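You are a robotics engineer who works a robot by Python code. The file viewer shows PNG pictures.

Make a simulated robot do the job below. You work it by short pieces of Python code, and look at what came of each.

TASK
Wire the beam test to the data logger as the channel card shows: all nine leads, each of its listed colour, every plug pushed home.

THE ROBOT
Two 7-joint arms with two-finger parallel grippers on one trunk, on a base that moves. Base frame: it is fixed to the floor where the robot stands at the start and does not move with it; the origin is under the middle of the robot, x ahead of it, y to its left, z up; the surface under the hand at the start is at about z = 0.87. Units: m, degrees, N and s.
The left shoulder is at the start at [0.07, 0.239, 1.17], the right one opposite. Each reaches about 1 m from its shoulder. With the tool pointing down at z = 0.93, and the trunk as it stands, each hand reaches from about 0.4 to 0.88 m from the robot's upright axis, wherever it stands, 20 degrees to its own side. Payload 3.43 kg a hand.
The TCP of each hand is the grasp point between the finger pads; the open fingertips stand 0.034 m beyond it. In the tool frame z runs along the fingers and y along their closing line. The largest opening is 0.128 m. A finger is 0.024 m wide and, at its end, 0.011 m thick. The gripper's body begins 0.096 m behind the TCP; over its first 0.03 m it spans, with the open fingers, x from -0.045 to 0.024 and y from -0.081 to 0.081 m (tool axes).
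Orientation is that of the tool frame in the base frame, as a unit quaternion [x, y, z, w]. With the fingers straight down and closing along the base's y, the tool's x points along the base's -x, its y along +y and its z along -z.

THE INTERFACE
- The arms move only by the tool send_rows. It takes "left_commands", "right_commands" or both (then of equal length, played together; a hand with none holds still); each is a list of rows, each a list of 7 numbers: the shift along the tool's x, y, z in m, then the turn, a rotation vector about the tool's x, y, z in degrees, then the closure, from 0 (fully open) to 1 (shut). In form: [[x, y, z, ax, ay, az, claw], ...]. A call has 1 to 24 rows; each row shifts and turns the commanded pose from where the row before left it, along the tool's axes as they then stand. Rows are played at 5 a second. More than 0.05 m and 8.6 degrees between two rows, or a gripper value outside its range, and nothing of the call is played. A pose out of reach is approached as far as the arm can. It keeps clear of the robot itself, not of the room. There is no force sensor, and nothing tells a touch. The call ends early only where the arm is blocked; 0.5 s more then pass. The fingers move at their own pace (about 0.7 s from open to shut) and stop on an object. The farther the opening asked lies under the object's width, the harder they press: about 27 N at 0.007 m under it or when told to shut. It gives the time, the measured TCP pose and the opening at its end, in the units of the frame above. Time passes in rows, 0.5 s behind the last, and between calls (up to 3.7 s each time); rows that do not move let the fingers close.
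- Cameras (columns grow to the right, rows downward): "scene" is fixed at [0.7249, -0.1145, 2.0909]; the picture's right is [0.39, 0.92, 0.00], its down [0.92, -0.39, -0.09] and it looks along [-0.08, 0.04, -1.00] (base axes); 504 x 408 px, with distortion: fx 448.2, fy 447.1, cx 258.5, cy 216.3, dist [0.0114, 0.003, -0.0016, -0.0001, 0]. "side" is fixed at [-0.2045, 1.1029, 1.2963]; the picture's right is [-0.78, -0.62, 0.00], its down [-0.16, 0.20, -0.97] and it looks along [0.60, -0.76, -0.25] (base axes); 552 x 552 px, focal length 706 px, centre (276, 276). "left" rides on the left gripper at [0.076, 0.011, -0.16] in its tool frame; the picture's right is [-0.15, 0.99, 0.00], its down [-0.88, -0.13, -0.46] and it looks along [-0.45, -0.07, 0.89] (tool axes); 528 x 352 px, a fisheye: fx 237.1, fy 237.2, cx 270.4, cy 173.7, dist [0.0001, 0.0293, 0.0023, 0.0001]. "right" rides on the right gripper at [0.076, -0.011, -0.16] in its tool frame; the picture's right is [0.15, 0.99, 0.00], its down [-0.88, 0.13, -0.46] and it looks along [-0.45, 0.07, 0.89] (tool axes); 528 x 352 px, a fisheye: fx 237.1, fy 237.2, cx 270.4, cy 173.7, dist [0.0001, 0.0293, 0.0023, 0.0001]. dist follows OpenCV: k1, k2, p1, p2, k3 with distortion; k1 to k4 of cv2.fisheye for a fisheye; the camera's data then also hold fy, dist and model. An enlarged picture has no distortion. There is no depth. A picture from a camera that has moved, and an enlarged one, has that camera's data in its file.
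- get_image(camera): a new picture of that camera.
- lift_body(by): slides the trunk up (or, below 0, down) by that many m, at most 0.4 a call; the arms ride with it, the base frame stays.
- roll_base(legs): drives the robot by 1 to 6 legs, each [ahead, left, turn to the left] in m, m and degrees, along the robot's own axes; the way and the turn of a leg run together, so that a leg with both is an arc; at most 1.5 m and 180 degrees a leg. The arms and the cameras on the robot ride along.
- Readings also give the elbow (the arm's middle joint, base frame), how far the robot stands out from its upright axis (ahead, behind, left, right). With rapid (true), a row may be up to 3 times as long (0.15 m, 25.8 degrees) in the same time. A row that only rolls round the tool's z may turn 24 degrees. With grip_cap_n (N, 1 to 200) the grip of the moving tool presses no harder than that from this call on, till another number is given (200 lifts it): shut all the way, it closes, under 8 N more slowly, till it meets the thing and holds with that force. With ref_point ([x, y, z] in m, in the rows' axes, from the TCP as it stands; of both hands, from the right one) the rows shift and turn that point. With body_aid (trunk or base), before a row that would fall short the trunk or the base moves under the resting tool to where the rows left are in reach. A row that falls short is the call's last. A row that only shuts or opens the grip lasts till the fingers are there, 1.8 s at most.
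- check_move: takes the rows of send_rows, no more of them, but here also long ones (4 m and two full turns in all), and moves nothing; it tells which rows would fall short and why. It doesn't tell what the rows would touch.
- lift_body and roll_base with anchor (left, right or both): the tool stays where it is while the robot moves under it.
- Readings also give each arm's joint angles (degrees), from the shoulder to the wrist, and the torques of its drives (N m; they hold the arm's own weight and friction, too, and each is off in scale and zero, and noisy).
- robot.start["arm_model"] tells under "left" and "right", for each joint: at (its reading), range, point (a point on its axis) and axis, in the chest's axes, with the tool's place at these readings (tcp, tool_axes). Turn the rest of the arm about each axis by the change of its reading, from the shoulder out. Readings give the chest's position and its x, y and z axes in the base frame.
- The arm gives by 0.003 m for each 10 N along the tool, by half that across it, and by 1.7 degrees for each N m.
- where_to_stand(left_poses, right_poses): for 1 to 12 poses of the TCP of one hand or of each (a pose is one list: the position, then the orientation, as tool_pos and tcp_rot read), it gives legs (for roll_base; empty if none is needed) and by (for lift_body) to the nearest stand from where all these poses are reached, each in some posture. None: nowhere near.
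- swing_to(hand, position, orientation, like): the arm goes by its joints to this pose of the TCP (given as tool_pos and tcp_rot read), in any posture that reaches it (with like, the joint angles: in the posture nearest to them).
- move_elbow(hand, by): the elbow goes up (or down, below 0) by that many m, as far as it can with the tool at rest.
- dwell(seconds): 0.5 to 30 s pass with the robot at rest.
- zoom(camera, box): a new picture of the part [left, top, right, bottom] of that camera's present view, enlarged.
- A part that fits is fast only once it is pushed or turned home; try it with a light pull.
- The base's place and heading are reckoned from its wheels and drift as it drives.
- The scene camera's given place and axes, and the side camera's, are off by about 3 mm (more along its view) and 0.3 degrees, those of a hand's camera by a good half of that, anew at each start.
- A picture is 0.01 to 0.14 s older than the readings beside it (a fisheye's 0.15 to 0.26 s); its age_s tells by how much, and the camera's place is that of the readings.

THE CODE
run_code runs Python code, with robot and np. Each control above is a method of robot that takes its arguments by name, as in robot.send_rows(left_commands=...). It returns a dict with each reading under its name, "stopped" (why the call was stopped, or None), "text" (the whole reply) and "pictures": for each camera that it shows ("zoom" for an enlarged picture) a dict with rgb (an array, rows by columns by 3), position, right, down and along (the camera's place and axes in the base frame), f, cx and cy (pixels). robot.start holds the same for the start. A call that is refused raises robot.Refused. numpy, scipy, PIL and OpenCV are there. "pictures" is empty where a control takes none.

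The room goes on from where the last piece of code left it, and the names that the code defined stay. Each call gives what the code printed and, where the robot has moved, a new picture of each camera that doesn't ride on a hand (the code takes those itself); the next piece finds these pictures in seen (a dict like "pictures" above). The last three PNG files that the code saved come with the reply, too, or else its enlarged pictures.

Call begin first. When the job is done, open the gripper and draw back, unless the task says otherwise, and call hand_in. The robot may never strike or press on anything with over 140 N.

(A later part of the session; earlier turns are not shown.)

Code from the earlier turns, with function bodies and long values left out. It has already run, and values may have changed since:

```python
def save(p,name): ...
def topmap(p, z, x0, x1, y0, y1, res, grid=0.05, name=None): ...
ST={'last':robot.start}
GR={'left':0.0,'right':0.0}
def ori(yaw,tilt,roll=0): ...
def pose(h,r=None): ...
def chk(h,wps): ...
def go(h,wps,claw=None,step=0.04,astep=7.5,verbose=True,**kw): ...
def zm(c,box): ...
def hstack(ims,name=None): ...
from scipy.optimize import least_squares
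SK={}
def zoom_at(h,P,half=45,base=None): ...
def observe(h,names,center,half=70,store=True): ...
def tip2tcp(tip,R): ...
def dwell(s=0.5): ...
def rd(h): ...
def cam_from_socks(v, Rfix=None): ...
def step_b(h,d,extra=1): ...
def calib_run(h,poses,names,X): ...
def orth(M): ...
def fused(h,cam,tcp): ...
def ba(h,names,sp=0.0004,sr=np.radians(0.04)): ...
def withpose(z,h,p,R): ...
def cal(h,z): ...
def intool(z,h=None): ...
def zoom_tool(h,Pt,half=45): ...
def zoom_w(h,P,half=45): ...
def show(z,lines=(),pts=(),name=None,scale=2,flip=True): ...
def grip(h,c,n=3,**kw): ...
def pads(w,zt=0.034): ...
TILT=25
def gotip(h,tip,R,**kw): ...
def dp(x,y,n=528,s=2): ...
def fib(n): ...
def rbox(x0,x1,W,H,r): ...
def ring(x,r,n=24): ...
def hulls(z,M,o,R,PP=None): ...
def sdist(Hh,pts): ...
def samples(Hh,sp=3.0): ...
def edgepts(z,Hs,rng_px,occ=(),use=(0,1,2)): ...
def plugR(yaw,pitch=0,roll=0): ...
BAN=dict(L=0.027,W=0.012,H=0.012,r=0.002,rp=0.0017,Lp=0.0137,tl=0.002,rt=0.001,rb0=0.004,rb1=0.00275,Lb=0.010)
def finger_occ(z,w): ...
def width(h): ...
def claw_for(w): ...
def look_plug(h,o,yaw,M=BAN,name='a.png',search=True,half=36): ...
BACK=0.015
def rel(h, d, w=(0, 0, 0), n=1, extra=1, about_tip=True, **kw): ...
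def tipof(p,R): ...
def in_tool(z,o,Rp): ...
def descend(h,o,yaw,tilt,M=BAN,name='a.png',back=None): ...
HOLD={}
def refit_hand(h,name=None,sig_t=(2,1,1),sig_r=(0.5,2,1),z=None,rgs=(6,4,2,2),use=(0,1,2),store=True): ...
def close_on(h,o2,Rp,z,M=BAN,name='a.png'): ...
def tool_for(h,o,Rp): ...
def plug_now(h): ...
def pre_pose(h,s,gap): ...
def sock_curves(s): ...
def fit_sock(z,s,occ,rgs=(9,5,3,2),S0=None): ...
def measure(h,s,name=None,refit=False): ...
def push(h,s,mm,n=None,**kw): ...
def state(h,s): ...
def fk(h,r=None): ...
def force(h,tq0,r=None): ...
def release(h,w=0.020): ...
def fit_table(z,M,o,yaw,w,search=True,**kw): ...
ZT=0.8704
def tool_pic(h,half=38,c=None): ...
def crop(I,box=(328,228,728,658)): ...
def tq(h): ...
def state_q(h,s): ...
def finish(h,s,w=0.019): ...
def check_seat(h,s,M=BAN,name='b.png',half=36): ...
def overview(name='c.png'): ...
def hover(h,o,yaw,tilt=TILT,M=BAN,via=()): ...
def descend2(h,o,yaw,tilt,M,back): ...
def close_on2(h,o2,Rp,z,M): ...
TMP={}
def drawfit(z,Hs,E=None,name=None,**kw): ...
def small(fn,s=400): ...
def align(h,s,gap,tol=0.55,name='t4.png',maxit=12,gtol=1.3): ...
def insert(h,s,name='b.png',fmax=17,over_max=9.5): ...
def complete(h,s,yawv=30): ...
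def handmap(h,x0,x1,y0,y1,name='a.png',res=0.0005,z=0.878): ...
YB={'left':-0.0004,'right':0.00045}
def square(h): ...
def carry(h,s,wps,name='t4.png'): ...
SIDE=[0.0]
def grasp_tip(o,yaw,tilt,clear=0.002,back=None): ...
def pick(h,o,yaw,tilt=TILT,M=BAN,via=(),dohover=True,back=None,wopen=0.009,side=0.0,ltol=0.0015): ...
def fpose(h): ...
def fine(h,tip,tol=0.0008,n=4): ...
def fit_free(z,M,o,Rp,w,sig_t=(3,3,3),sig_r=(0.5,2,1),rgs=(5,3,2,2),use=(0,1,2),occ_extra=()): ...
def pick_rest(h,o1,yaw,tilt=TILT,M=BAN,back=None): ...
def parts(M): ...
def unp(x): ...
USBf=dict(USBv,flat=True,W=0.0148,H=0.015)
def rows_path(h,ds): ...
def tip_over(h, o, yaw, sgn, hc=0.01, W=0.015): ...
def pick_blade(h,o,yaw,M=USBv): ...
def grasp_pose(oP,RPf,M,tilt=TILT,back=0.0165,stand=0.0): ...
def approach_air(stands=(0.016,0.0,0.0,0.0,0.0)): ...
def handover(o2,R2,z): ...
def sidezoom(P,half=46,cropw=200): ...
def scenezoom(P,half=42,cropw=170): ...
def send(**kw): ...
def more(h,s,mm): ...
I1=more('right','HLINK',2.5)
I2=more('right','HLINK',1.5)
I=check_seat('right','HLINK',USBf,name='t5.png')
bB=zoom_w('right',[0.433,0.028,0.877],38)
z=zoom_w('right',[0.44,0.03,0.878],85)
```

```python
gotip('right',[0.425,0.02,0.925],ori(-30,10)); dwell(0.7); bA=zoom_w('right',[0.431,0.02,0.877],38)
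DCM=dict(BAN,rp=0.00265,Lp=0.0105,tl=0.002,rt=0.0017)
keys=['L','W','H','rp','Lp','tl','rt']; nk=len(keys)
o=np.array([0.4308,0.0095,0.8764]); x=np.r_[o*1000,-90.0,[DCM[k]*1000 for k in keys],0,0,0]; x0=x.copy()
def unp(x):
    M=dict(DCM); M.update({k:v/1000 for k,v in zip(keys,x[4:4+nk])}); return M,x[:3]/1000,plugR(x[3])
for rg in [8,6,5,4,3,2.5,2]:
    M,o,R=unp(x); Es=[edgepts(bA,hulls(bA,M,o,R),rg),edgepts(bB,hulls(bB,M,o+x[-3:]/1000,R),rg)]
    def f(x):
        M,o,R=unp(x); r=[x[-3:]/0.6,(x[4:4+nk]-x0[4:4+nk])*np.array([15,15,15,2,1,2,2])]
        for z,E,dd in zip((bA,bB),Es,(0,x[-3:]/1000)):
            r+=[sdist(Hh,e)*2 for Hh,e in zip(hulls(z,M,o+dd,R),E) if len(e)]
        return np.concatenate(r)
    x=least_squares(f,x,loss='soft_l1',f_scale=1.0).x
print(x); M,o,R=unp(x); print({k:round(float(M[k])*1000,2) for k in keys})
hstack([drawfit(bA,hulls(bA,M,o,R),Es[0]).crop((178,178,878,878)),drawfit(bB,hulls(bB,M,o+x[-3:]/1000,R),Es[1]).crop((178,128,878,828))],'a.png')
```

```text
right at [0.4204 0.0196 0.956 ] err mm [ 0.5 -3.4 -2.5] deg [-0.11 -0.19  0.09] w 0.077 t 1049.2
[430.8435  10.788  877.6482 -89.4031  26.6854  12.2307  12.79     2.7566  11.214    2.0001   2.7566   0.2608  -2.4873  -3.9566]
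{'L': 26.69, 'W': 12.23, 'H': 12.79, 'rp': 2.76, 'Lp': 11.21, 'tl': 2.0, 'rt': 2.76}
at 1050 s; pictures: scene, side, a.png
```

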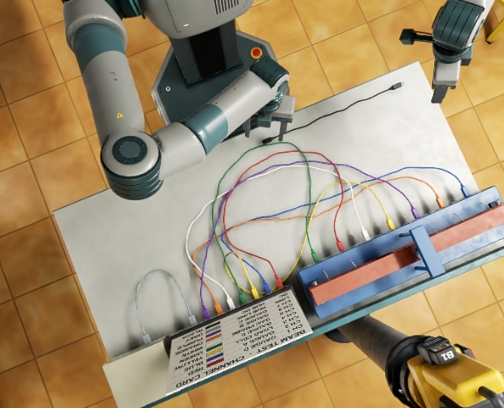

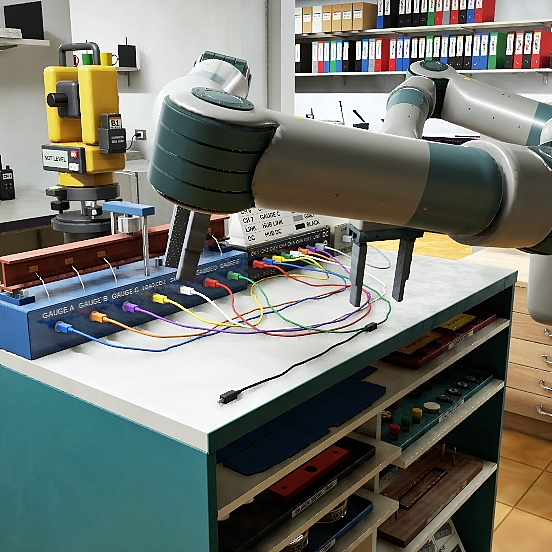

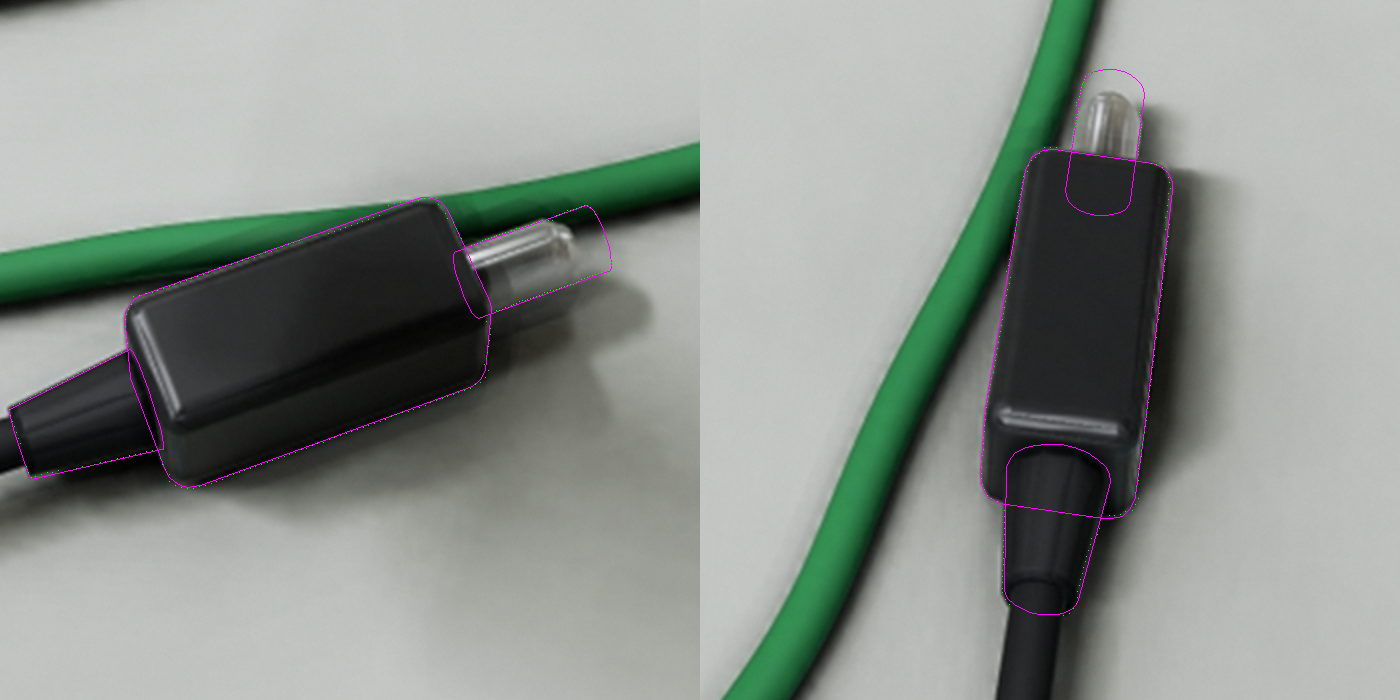

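```python
DCM=dict(BAN,W=0.0126,H=0.0126,rp=0.0027,Lp=0.0092,tl=0.0018,rt=0.0012)
o=np.array([0.4308,0.0098,0.8767]); x=np.r_[o*1000,-89.4,[DCM[k]*1000 for k in keys],0,0,0]; x0=x.copy()
for rg in [6,5,4,3,2.5,2]:
    M,o,R=unp(x); Es=[edgepts(bA,hulls(bA,M,o,R),rg),edgepts(bB,hulls(bB,M,o+x[-3:]/1000,R),rg)]
    def f(x):
        M,o,R=unp(x); r=[np.repeat(x[-3:]/0.8,3),(x[4:4+nk]-x0[4:4+nk])*np.array([5,1,1,4,4,8,8])]
        for z,E,dd in zip((bA,bB),Es,(0,x[-3:]/1000)):
            r+=[sdist(Hh,e)*2 for Hh,e in zip(hulls(z,M,o+dd,R),E) if len(e)]
        return np.concatenate(r)
    x=least_squares(f,x,loss='soft_l1',f_scale=1.0).x
print(x); M,o,R=unp(x); print({k:round(float(M[k])*1000,2) for k in keys})
hstack([drawfit(bA,hulls(bA,M,o,R),Es[0]).crop((178,178,878,878)),drawfit(bB,hulls(bB,M,o+x[-3:]/1000,R),Es[1]).crop((178,128,878,828))],'a.png')
```

```text
[430.3523  11.06   878.6367 -89.5029  26.4672  12.1168  12.7938   2.7788   8.5417   1.7851   2.6016   0.6625  -1.1757  -2.8015]
{'L': 26.47, 'W': 12.12, 'H': 12.79, 'rp': 2.78, 'Lp': 8.54, 'tl': 1.79, 'rt': 2.6}
at 1050 s; pictures: a.png
```

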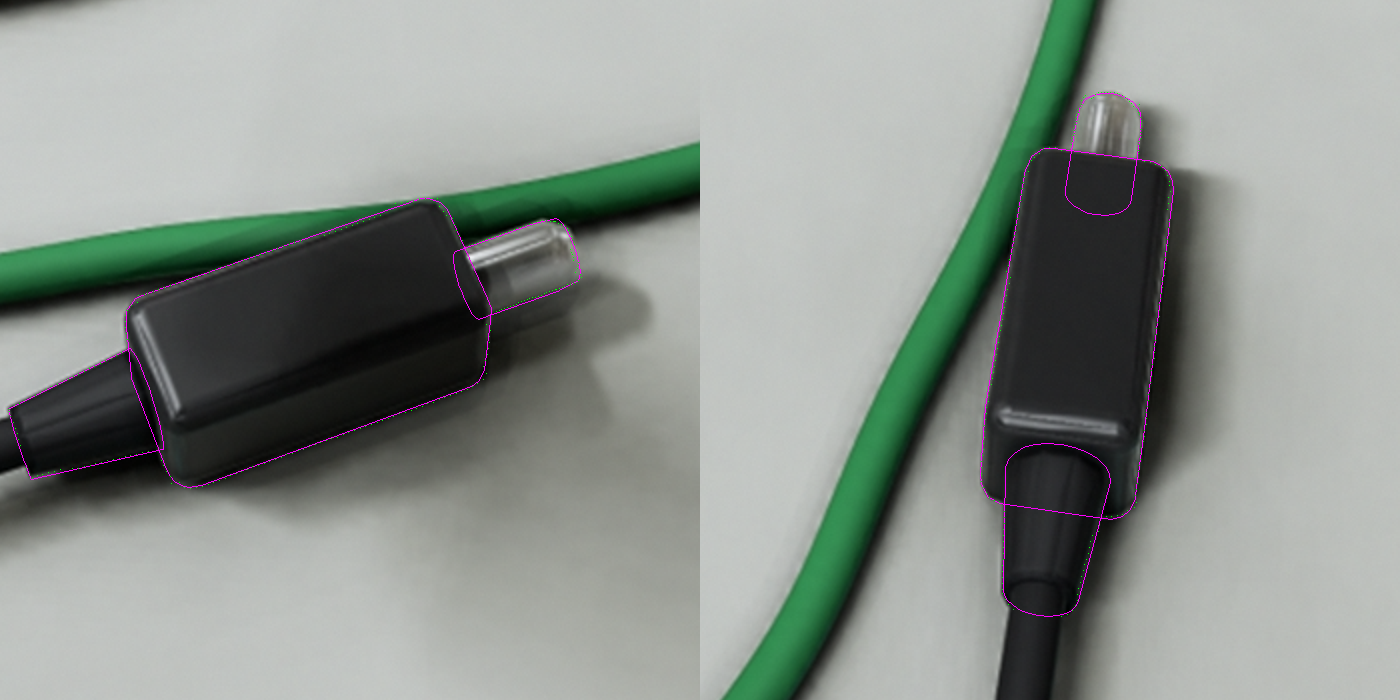

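```python
DCM=dict(BAN,rp=0.0027,Lp=0.0092,tl=0.0015,rt=0.0017)
CLEAR=[0.002]
def grasp_tip(o,yaw,tilt,clear=None,back=None):
    Rp=plugR(yaw); t=np.asarray(o)-Rp[:,0]*(back or BACK)+Rp[:,1]*SIDE[0]; t[2]=ZT+CLEAR[0]+0.012*np.sin(np.radians(tilt)); return t
def descend2(h,o,yaw,tilt,M,back):
    rel(h,[0,0,grasp_tip(o,yaw,tilt)[2]+0.005-tipof(*pose(h))[2]],n=3); dwell(0.5); ok=False
    for it in range(7):
        z=zoom_tool(h,[-0.004,0,0.036],38)
        o2,Rp,inf=fit_free(z,M,o,plugR(yaw),width(h),sig_t=(3,3,0.08),sig_r=(0.1,0.1,3),rgs=(12,8,5,3,2))
        yaw2=np.degrees(np.arctan2(Rp[1,0],Rp[0,0]))
        t=grasp_tip(o2,yaw2,tilt,back=back); t[2]+=o2[2]-(ZT+M['H']/2)
        e=t-tipof(*z['tool']); el=Rp.T@e*1000
        print('  err along,side,up',np.round(el,1),'plug z',round(o2[2],4),'inl',round(inf['inl'],2),inf['n'])
        if inf['inl']<0.55: break
        if abs(el[0])<1.2 and abs(el[1])<1.3 and -0.8<el[2]<0.6: ok=True; break
        if it<6: rel(h,e*0.8,n=2); dwell(0.5)
    drawfit(z,inf['H'],inf['E'],'t2.png'); return o2,Rp,z,ok
CLEAR[0]=0.0047; h='right'; tilt=10; back=0.016
o,yaw=hover(h,[0.4308,0.0098],-89.5,tilt,DCM)
GR[h]=claw_for(0.019)
gotip(h,grasp_tip(o,yaw,tilt,back=back)+[0,0,0.016],ori(yaw,tilt),step=0.008,astep=2.5,verbose=False); dwell(0.6)
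fine(h,grasp_tip(o,yaw,tilt,back=back)+[0,0,0.014],tol=0.0012,n=3)
o2,Rp,z,ok=descend2(h,o,yaw,tilt,DCM,back); print(ok)
hstack([small('t1.png',700),small('t2.png',700)],'a.png')
```

```text
plug [0.4313 0.0099 0.8764] -89.5 n 232 inl 0.79
  top colour [37. 38. 39.]
  fine err [0.6 0.7 0.2]
  err along,side,up [-1.4 -0.4 -6.5] plug z 0.8764 inl 0.84 271
  err along,side,up [ 0.5 -0.8 -1.9] plug z 0.8764 inl 0.83 262
  err along,side,up [ 0.   0.6 -1.2] plug z 0.8764 inl 0.77 270
  err along,side,up [ 0.1  0.6 -1.3] plug z 0.8764 inl 0.75 269
  err along,side,up [-0.9 -0.1  1.7] plug z 0.8764 inl 0.8 242
  err along,side,up [-0.5  0.2  0.5] plug z 0.8764 inl 0.76 256
True
at 1063 s; pictures: scene, side, a.png
```

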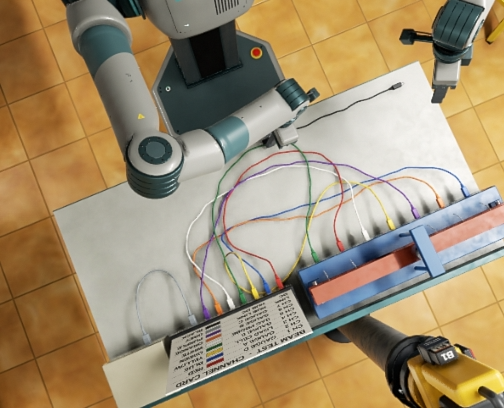

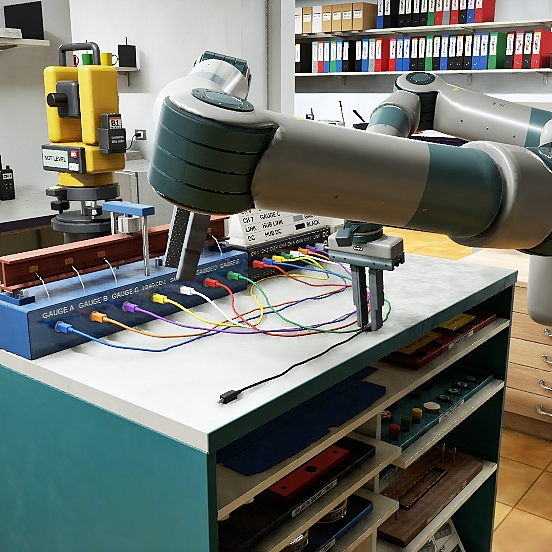

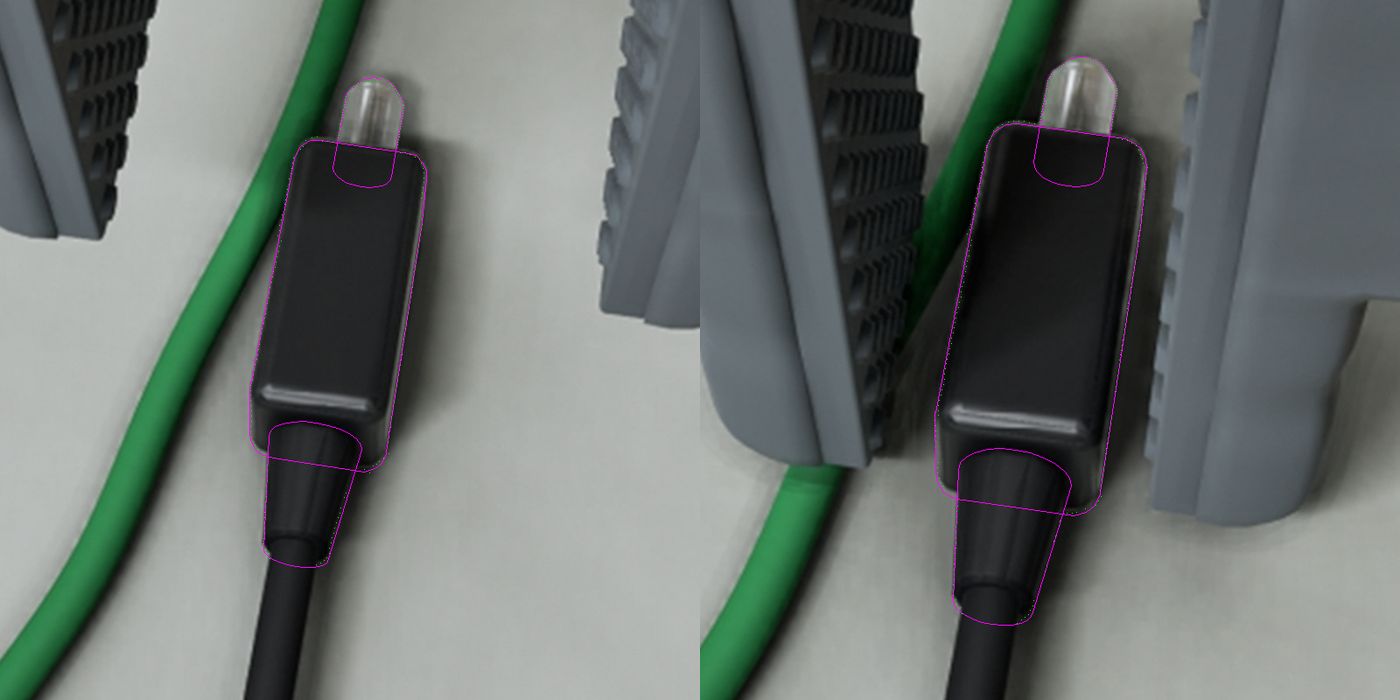

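```python
def close_on2(h,o2,Rp,z,M):
    ot,Rt=in_tool(z,o2,Rp); ot[1]=YB[h]
    xa=Rt[:,0].copy(); xa[1]=0; xa/=np.linalg.norm(xa); ya=np.array([0,1.,0]); Rt=np.stack([xa,ya,np.cross(xa,ya)],1)
    HOLD[h]=dict(o=ot,R=Rt,M=M)
    grip(h,claw_for(M['W']+0.002),2); grip(h,1.0,4); dwell(0.5); print('  width',width(h))
    return refit_hand(h,None,sig_t=(1,0.3,0.1),sig_r=(0.1,0.1,0.3))
close_on2('right',o2,Rp,z,DCM); CLEAR[0]=0.002
rel('right',[-0.003,0,0.035],n=4); dwell(0.5)
refit_hand('right','t3.png',sig_t=(0.7,0.3,0.1),sig_r=(0.1,0.2,0.3)); print(width('right'))
hstack([small('t3.png',600),sidezoom([0.43,0.03,0.895],cropw=400)],'a.png')
square('right')
path=[([0.44,0.01,1.0],-90,10),([0.45,0.06,1.13],-85,25),([0.47,0.08,1.27],-80,40),([0.52,-0.1,1.32],-60,40),([0.60,-0.42,1.32],-20,40),([0.62,-0.45,1.24],-10,35)]
print(chk('right',[tool_for('right',p,plugR(y,pt)) for p,y,pt in path]))
```

```text
width 0.0114
  in hand o [-16.4   0.6  37.1] dx [ 1.23  0.13 -0.01  0.    0.02  0.18] sd [0.07 0.02 0.09 0.1  0.09 0.05] ypr [-89.6  -0.3   0.4] inl 0.83 126
  in hand o [-15.9   0.8  37.1] dx [-0.48  0.18 -0.   -0.   -0.11  0.14] sd [0.07 0.02 0.09 0.1  0.15 0.05] ypr [-89.6  -0.2   0.4] inl 0.98 127
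0.0113
right hand would fall short: row 3, 4 (row 3: the arm would meet the robot's body; short by 0.089 m and 10.0 degrees; another posture of the arm reaches the last pose; with body_aid the robot looks for a place from which the rows are in reach)
at 1067 s; pictures: scene, side, a.png
```

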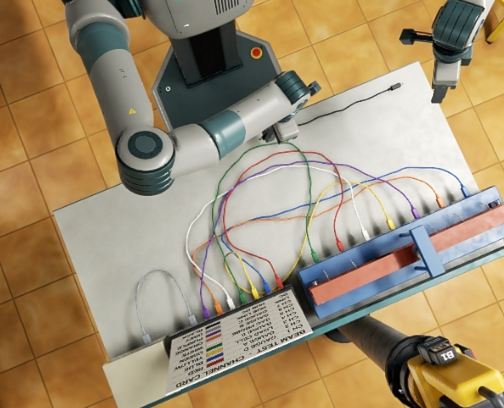

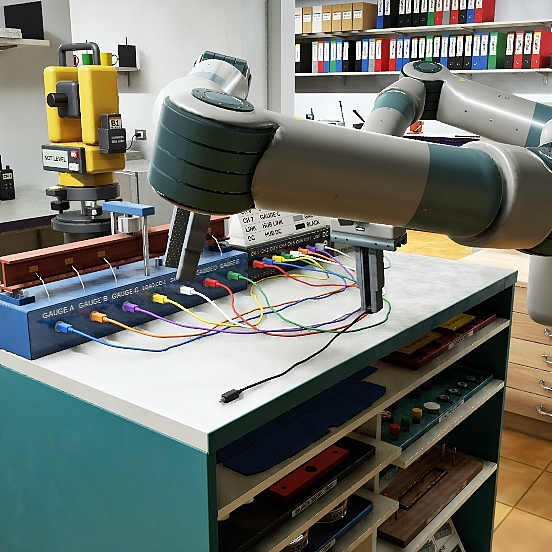

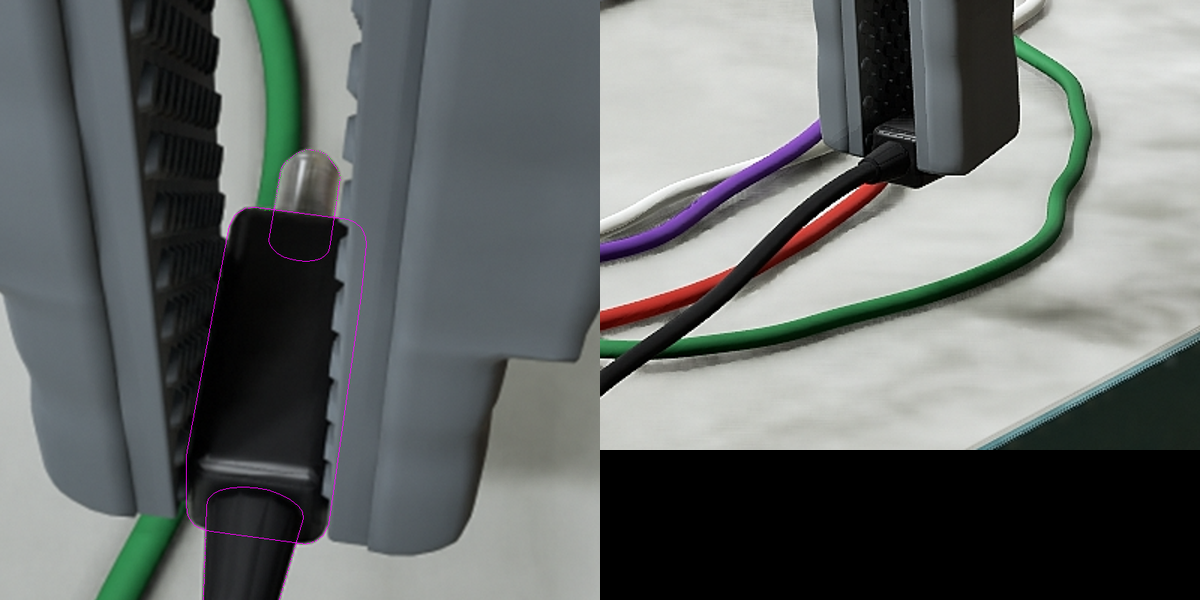

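```python
go('right',[tool_for('right',[0.44,0.04,0.98],plugR(-90,8)),tool_for('right',[0.445,0.07,1.05],plugR(-88,15))],step=0.015,astep=4)
for k in range(2):
    r=robot.lift_body(by=0.125); ST['last']=r; print(r['stopped'],pose('right')[0],r['trunk travel left (down, up)'])
dwell(2)
path=[([0.50,-0.15,1.30],-70,15),([0.52,-0.40,1.30],-20,15),([0.52,-0.47,1.29],0,15)]
print(plug_now('right')[0]); print(chk('right',[tool_for('right',p,plugR(y,pt)) for p,y,pt in path]))
```

```text
right at [0.4426 0.0995 1.0767] err mm [-0.8 -0.5 -0.2] deg [-0.01 -0.26  0.26] w 0.0113 t 1069.6
None [0.4433 0.0995 1.2011] [-0.775, 0.165]
None [0.4427 0.1003 1.3258] [-0.9, 0.04]
[0.4445 0.0697 1.2983]
every row is in reach
at 1076 s; pictures: scene, side
```

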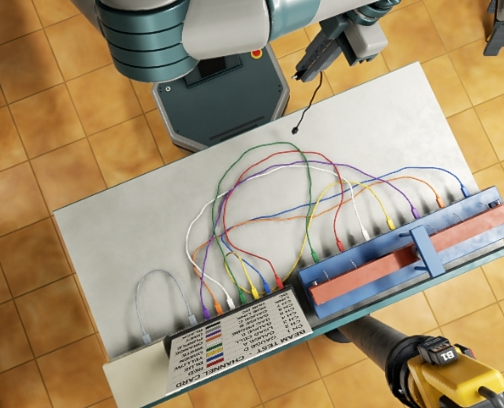

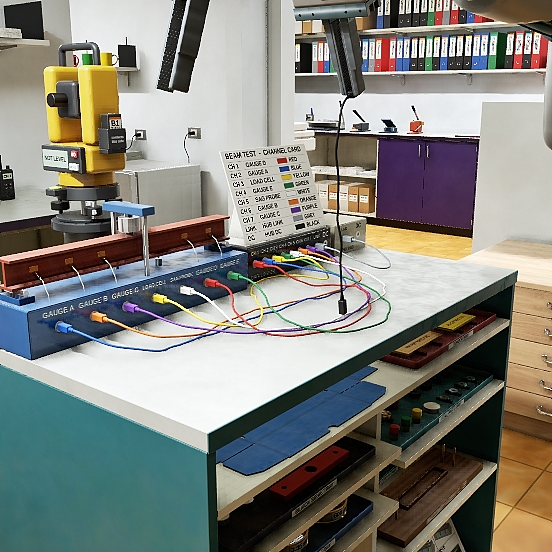

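```python
save(zm('side',[210,135,370,295]),'a.png')
path=[([0.48,-0.05,1.315],-80,15),([0.50,-0.20,1.315],-65,15),([0.52,-0.40,1.31],-20,15),([0.52,-0.475,1.29],0,15)]
go('right',[tool_for('right',p,plugR(y,pt)) for p,y,pt in path],step=0.015,astep=3); dwell(3)
save(zm('side',[380,120,552,330]),'b.png')
```

```text
right at [ 0.4888 -0.477   1.3171] err mm [-1.2 -1.5  0.2] deg [-0.15  0.18 -0.35] w 0.0113 t 1091.4
at 1095 s; pictures: scene, side, a.png, b.png
```

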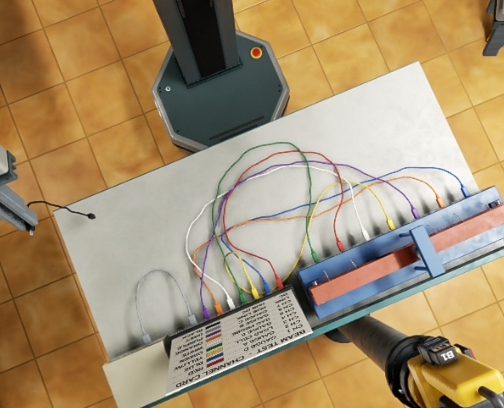

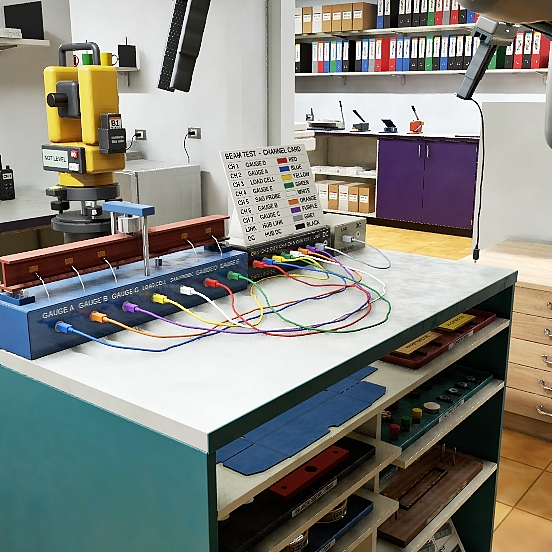

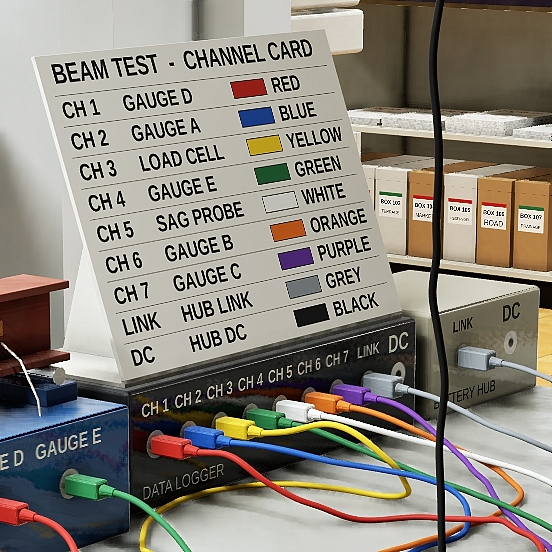

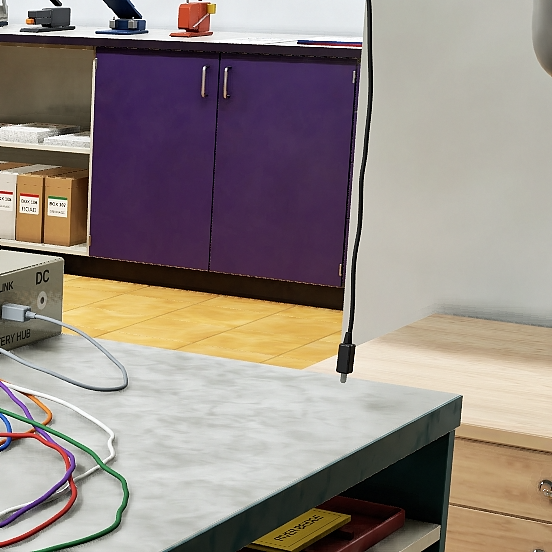

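```python
path=[([0.535,-0.475,1.25],0,15),([0.60,-0.46,1.22],0,15),([0.67,-0.44,1.175],0,15)]
go('right',[tool_for('right',p,plugR(y,pt)) for p,y,pt in path],step=0.012,astep=3); dwell(0.5)
r=robot.lift_body(by=-0.25,anchor='right'); ST['last']=r; print(r['stopped'],r['text'][-600:]); dwell(0.5)
print(plug_now('right')[0],pose('left')[0])
save(zm('side',[330,170,520,330]),'a.png')
```

```text
right at [ 0.6394 -0.4391  1.2038] err mm [-0.6  1.4  1.9] deg [0.23 0.07 0.08] w 0.0113 t 1103.1
None 3, -0.74, -0.08, -0.09]
left_elbow: [0.2472, 0.6221, 1.249]
right_tool_pos: [0.6386, -0.4391, 1.2041]
right_tcp_rot: [-0.002, 0.977, 0.002, 0.215]
right_gripper_width: 0.0113
right_joint angles: [127.0, 61.4, -102.8, 96.1, -84.3, 86.9, -146.4]
right_joint torques: [19.3, -12.74, 12.05, -2.17, -0.41, -0.36, -0.2]
right_elbow: [0.2604, -0.5984, 1.3084]
trunk travel left (down, up): [-0.65, 0.29]
robot x, y, heading: [0.0001, 0.001, -0.1]
stands out: [0.665, 0.299, 0.697, 0.678]
chest position: [0.0038, -0.0006, 1.1712]
chest axes: [[1.0, 0.0, -0.0033], [0.0, 1.0, 0.0001], [0.0033, -0.0001, 1.0]]
[ 0.6686 -0.4385  1.1768] [0.5026 0.4237 1.0814]
at 1109 s; pictures: scene, side, a.png
```

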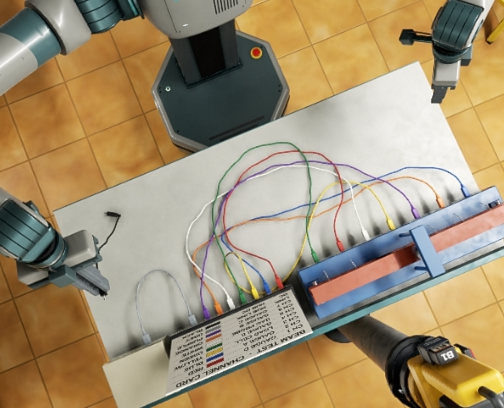

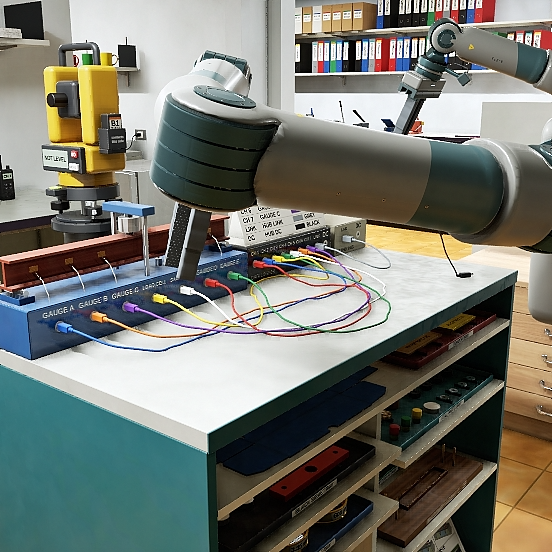

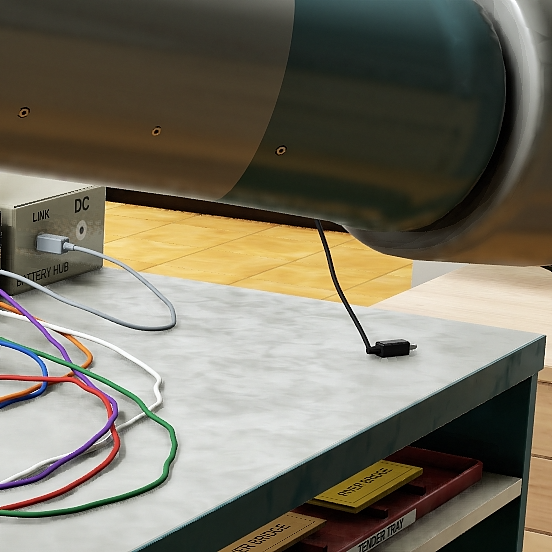

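```python
path=[([0.735,-0.42,1.11],0,12),([0.775,-0.395,1.03],0,6),([0.785,-0.381,0.96],0,0),([0.787,-0.380,0.925],0.1,0)]
go('right',[tool_for('right',p,plugR(y,pt)) for p,y,pt in path],step=0.012,astep=3); dwell(0.5)
go('right',[pre_pose('right','DC',0.008)],step=0.006); dwell(0.7)
e,inf,z=measure('right','DC','t4.png'); I0=TMP['t4.png']
ok=align('right','DC',3.5,tol=0.45); print(ok)
hstack([I0.crop((228,128,828,828)),TMP['t4.png'].crop((228,128,828,828))],'a.png'); save(zm('side',[300,200,520,330]),'b.png')
```

```text
right at [ 0.7674 -0.378   0.9569] err mm [ 2.5  2.6 -1.9] deg [-0.15 -0.21  0.15] w 0.0113 t 1114.7
right at [ 0.7754 -0.3824  0.9505] err mm [ 0.1 -2.   1.1] deg [ 0.21  0.25 -0.05] w 0.0113 t 1115.9
  gap,dy,dz [ 8.62  0.72 -1.74] ypr [ 0.1 -0.2  0.1] sock off [-1.04 -0.81 -0.38] [40, 102] 0.99
  gap,dy,dz [ 8.62  0.72 -1.74] ypr [ 0.1 -0.2  0.1] sock off [-1.04 -0.81 -0.37] [40, 102] 0.99
  gap,dy,dz [4.23 0.81 0.54] ypr [ 0.1 -0.2  0.1] sock off [-0.06  0.27 -0.28] [35, 108] 0.93
  gap,dy,dz [3.01 0.12 0.69] ypr [ 0.1 -0.1  0. ] sock off [-0.58  0.5  -0.41] [34, 77] 0.94
  gap,dy,dz [3.02 0.08 0.79] ypr [ 0.1 -0.1  0. ] sock off [-0.61  0.49 -0.39] [34, 77] 0.92
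  gap,dy,dz [2.99 0.33 0.14] ypr [ 0.2 -0.1  0.1] sock off [ 0.44 -0.11 -0.39] [34, 74] 0.9
True
at 1121 s; pictures: scene, side, a.png, b.png
```

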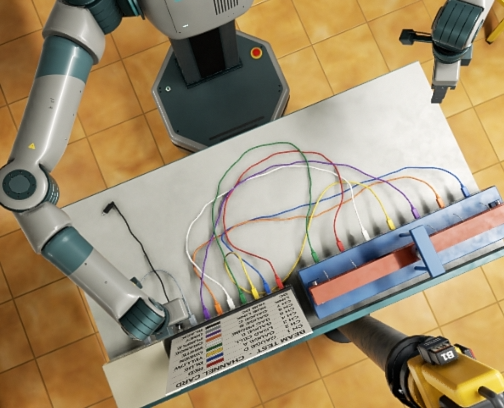

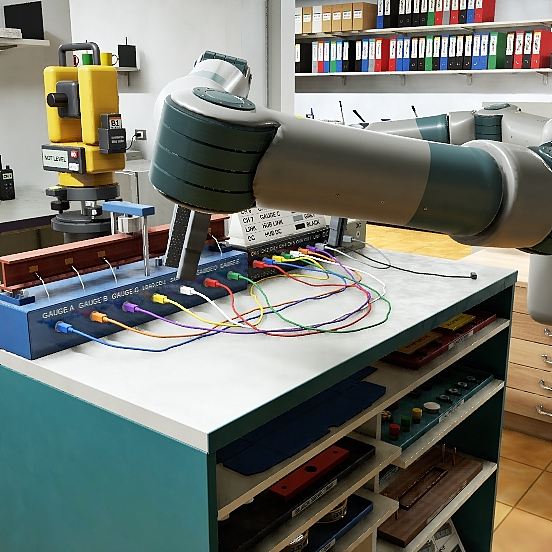

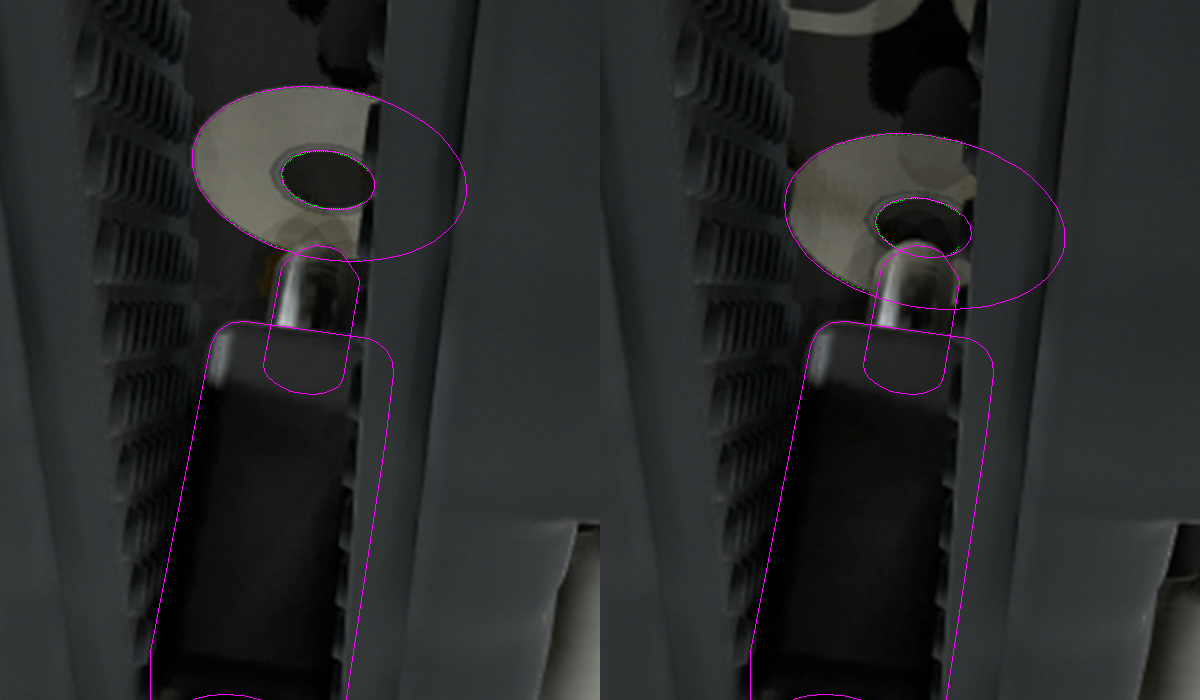

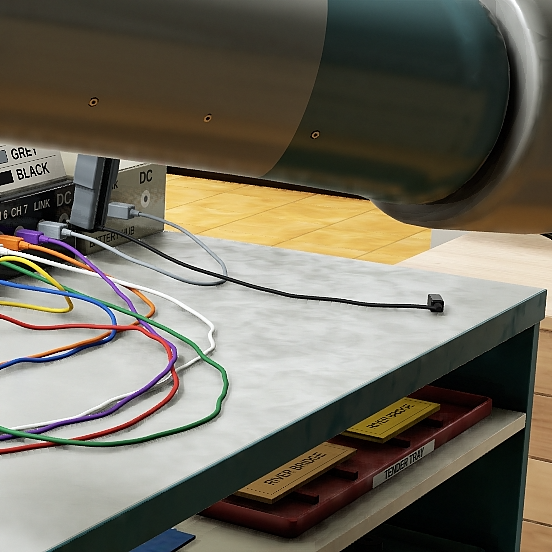

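```python
ok=insert('right','DC')
```

```text
cmd 5.0 gap 8.7 lag 1.5 dy 0.7 dz 0.5 F [2.  1.6 3.1]
  cmd 8.5 gap 6.1 lag 2.4 dy 0.1 dz 0.2 F [4.  1.4 1.7]
  cmd 13.5 gap 3.5 lag 4.8 dy -0.0 dz 0.5 F [ 9.9 -1.6  1.9]
  cmd 15.7 gap 0.6 lag 4.1 dy -0.1 dz 1.2 F [7.  0.2 0.5]
  cmd 17.9 gap 0.3 lag 6.0 dy 0.4 dz 0.6 F [ 8.4 -0.5  2.7]
HOME
at 1128 s; pictures: scene, side, b.png
```

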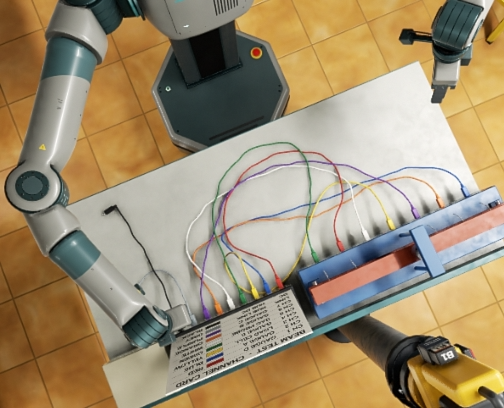

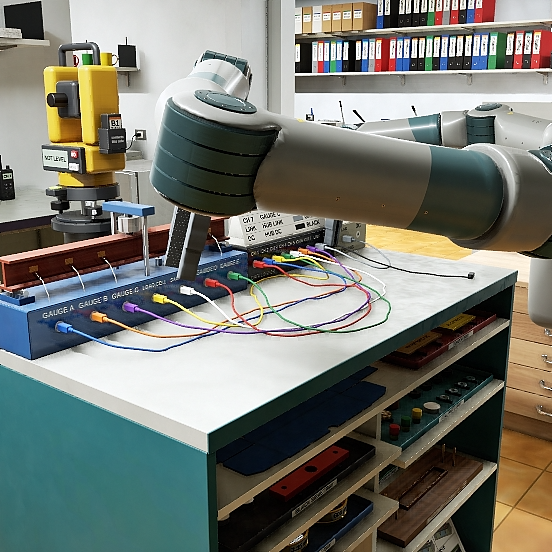

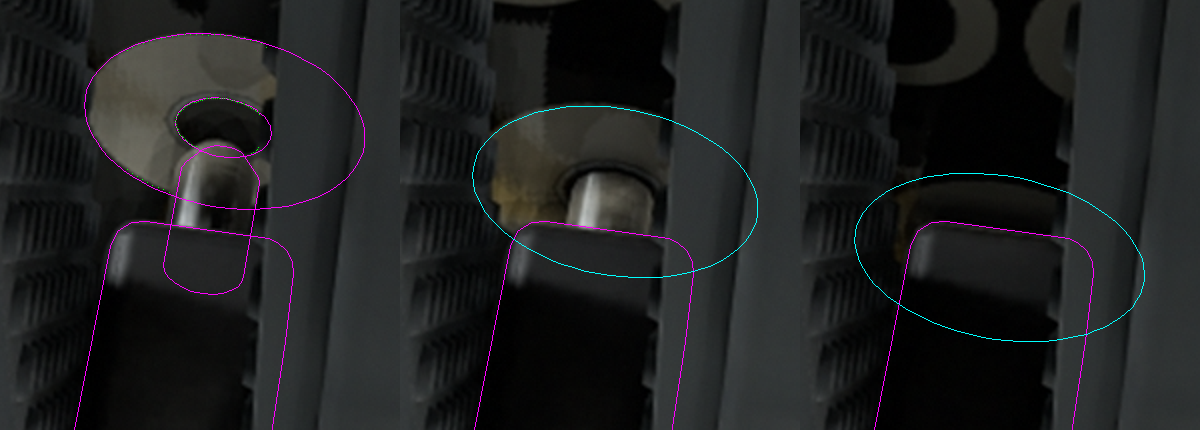

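```python
I1=more('right','DC',2.0); I2=more('right','DC',1.5)
print(finish('right','DC')); grip('right',claw_for(0.06),2)
gotip('right',SK['DC']+[-0.06,-0.026,0.06],ori(20,20)); I=check_seat('right','DC',DCM,name='t5.png')
hstack([I1,I2,I.crop((178,178,878,878))],'b.png')
GR['right']=0.4
go('right',[([0.66,-0.45,1.02],ori(-30,20)),([0.56,-0.43,1.02],ori(-90,20)),([0.48,-0.41,0.99],ori(-120,20))],step=0.03); dwell(0.7)
z=zoom_w('right',[0.445,-0.44,0.878],60); topmap(z,0.877,0.38,0.52,-0.52,-0.36,0.0002,grid=0.01,name='a.png')
```

```text
gap 0.1 lag 7.8 F [14.4 -2.1  2. ]
  gap -0.5 lag 8.7 F [17.2 -1.5  2.4]
  light pull: gap 0.6 F [ 0.5 -1.3  3.4]
True
right at [ 0.7422 -0.4096  1.0055] err mm [-1.4  0.2 -2. ] deg [-0.07 -0.12 -0.25] w 0.0602 t 1138.8
right at [ 0.4777 -0.4104  0.9919] err mm [-2.3 -0.4  1.9] deg [-0.03  0.19 -0.17] w 0.0762 t 1143.6
at 1144 s; pictures: scene, side, b.png, a.png
```

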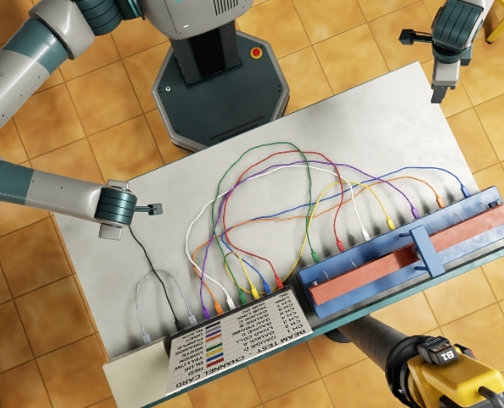

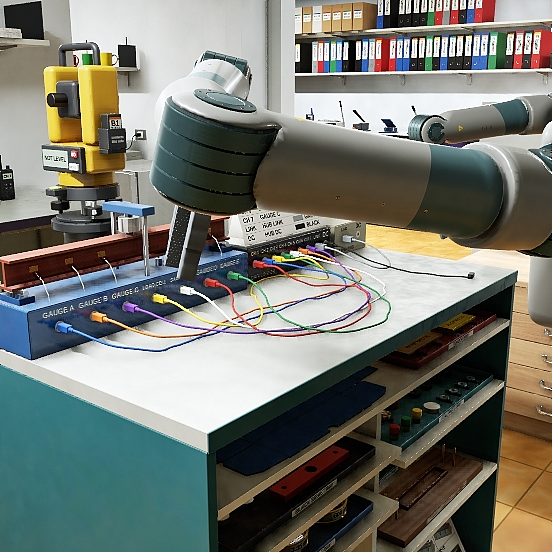

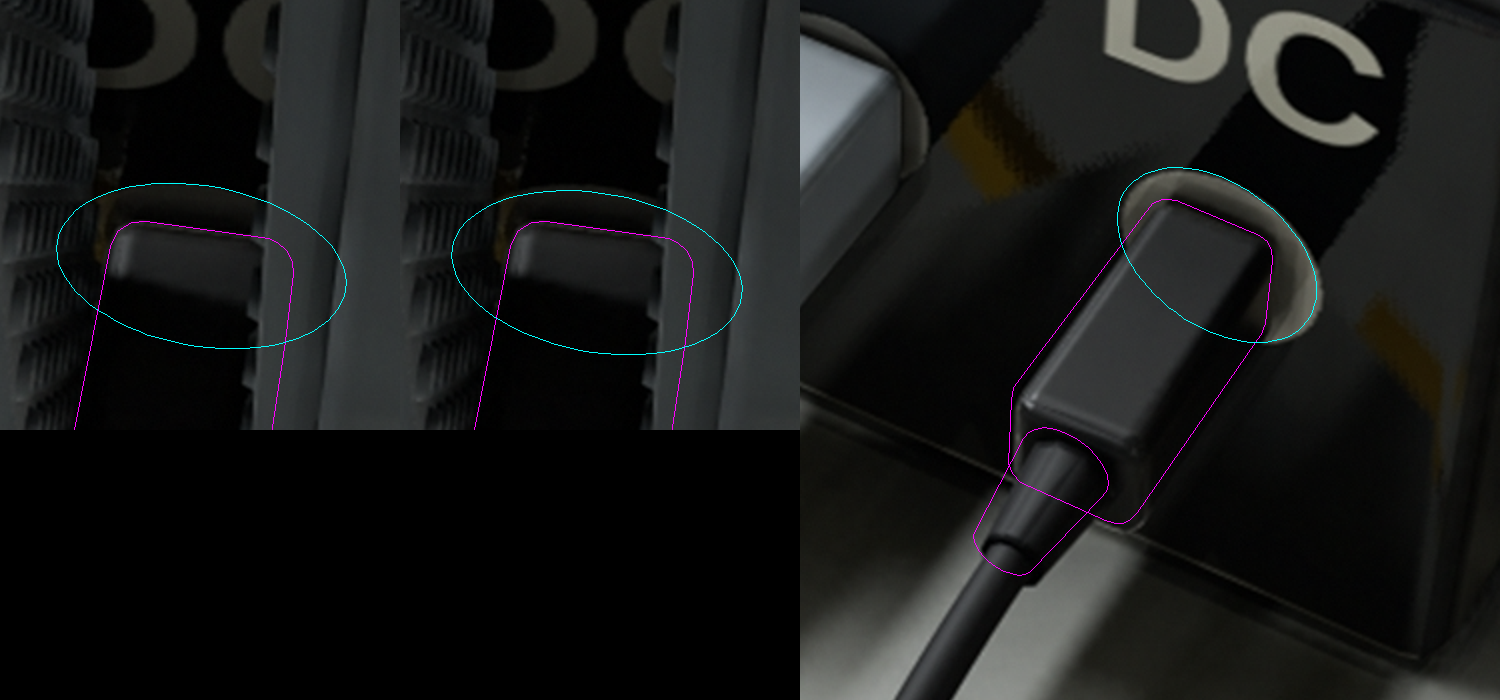

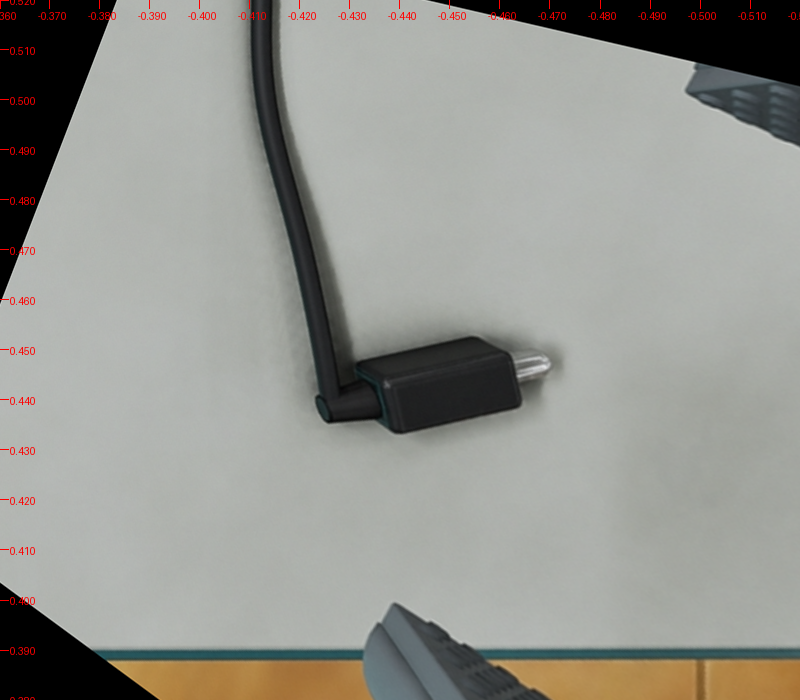

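```python
DCM=dict(BAN,W=0.0123,H=0.0123,rp=0.0027,Lp=0.0096,tl=0.0015,rt=0.0017)
h='right'; tilt=20
o,yaw=hover(h,[0.4455,-0.4605],-78,tilt,DCM)
GR[h]=claw_for(0.021)
gotip(h,grasp_tip(o,yaw,tilt)+[0,0,0.018],ori(yaw,tilt),step=0.008,astep=2.5,verbose=False); dwell(0.6)
fine(h,grasp_tip(o,yaw,tilt)+[0,0,0.016],tol=0.0012,n=3)
o2,Rp,z,ok=descend2(h,o,yaw,tilt,DCM,None); print(ok)
hstack([small('t1.png',700),small('t2.png',700)],'a.png')
```

```text
plug [ 0.4456 -0.4605  0.8765] -75.3 n 171 inl 0.69
  top colour [32. 33. 33.]
  fine err [-0.3  0.9  0.8]
  err along,side,up [ 1.3  0.8 -6.3] plug z 0.8765 inl 0.73 207
  err along,side,up [-0.3 -2.1 -1.3] plug z 0.8766 inl 0.79 202
  err along,side,up [ 0.1 -0.8  0.1] plug z 0.8766 inl 0.81 205
True
at 1155 s; pictures: scene, side, a.png
```

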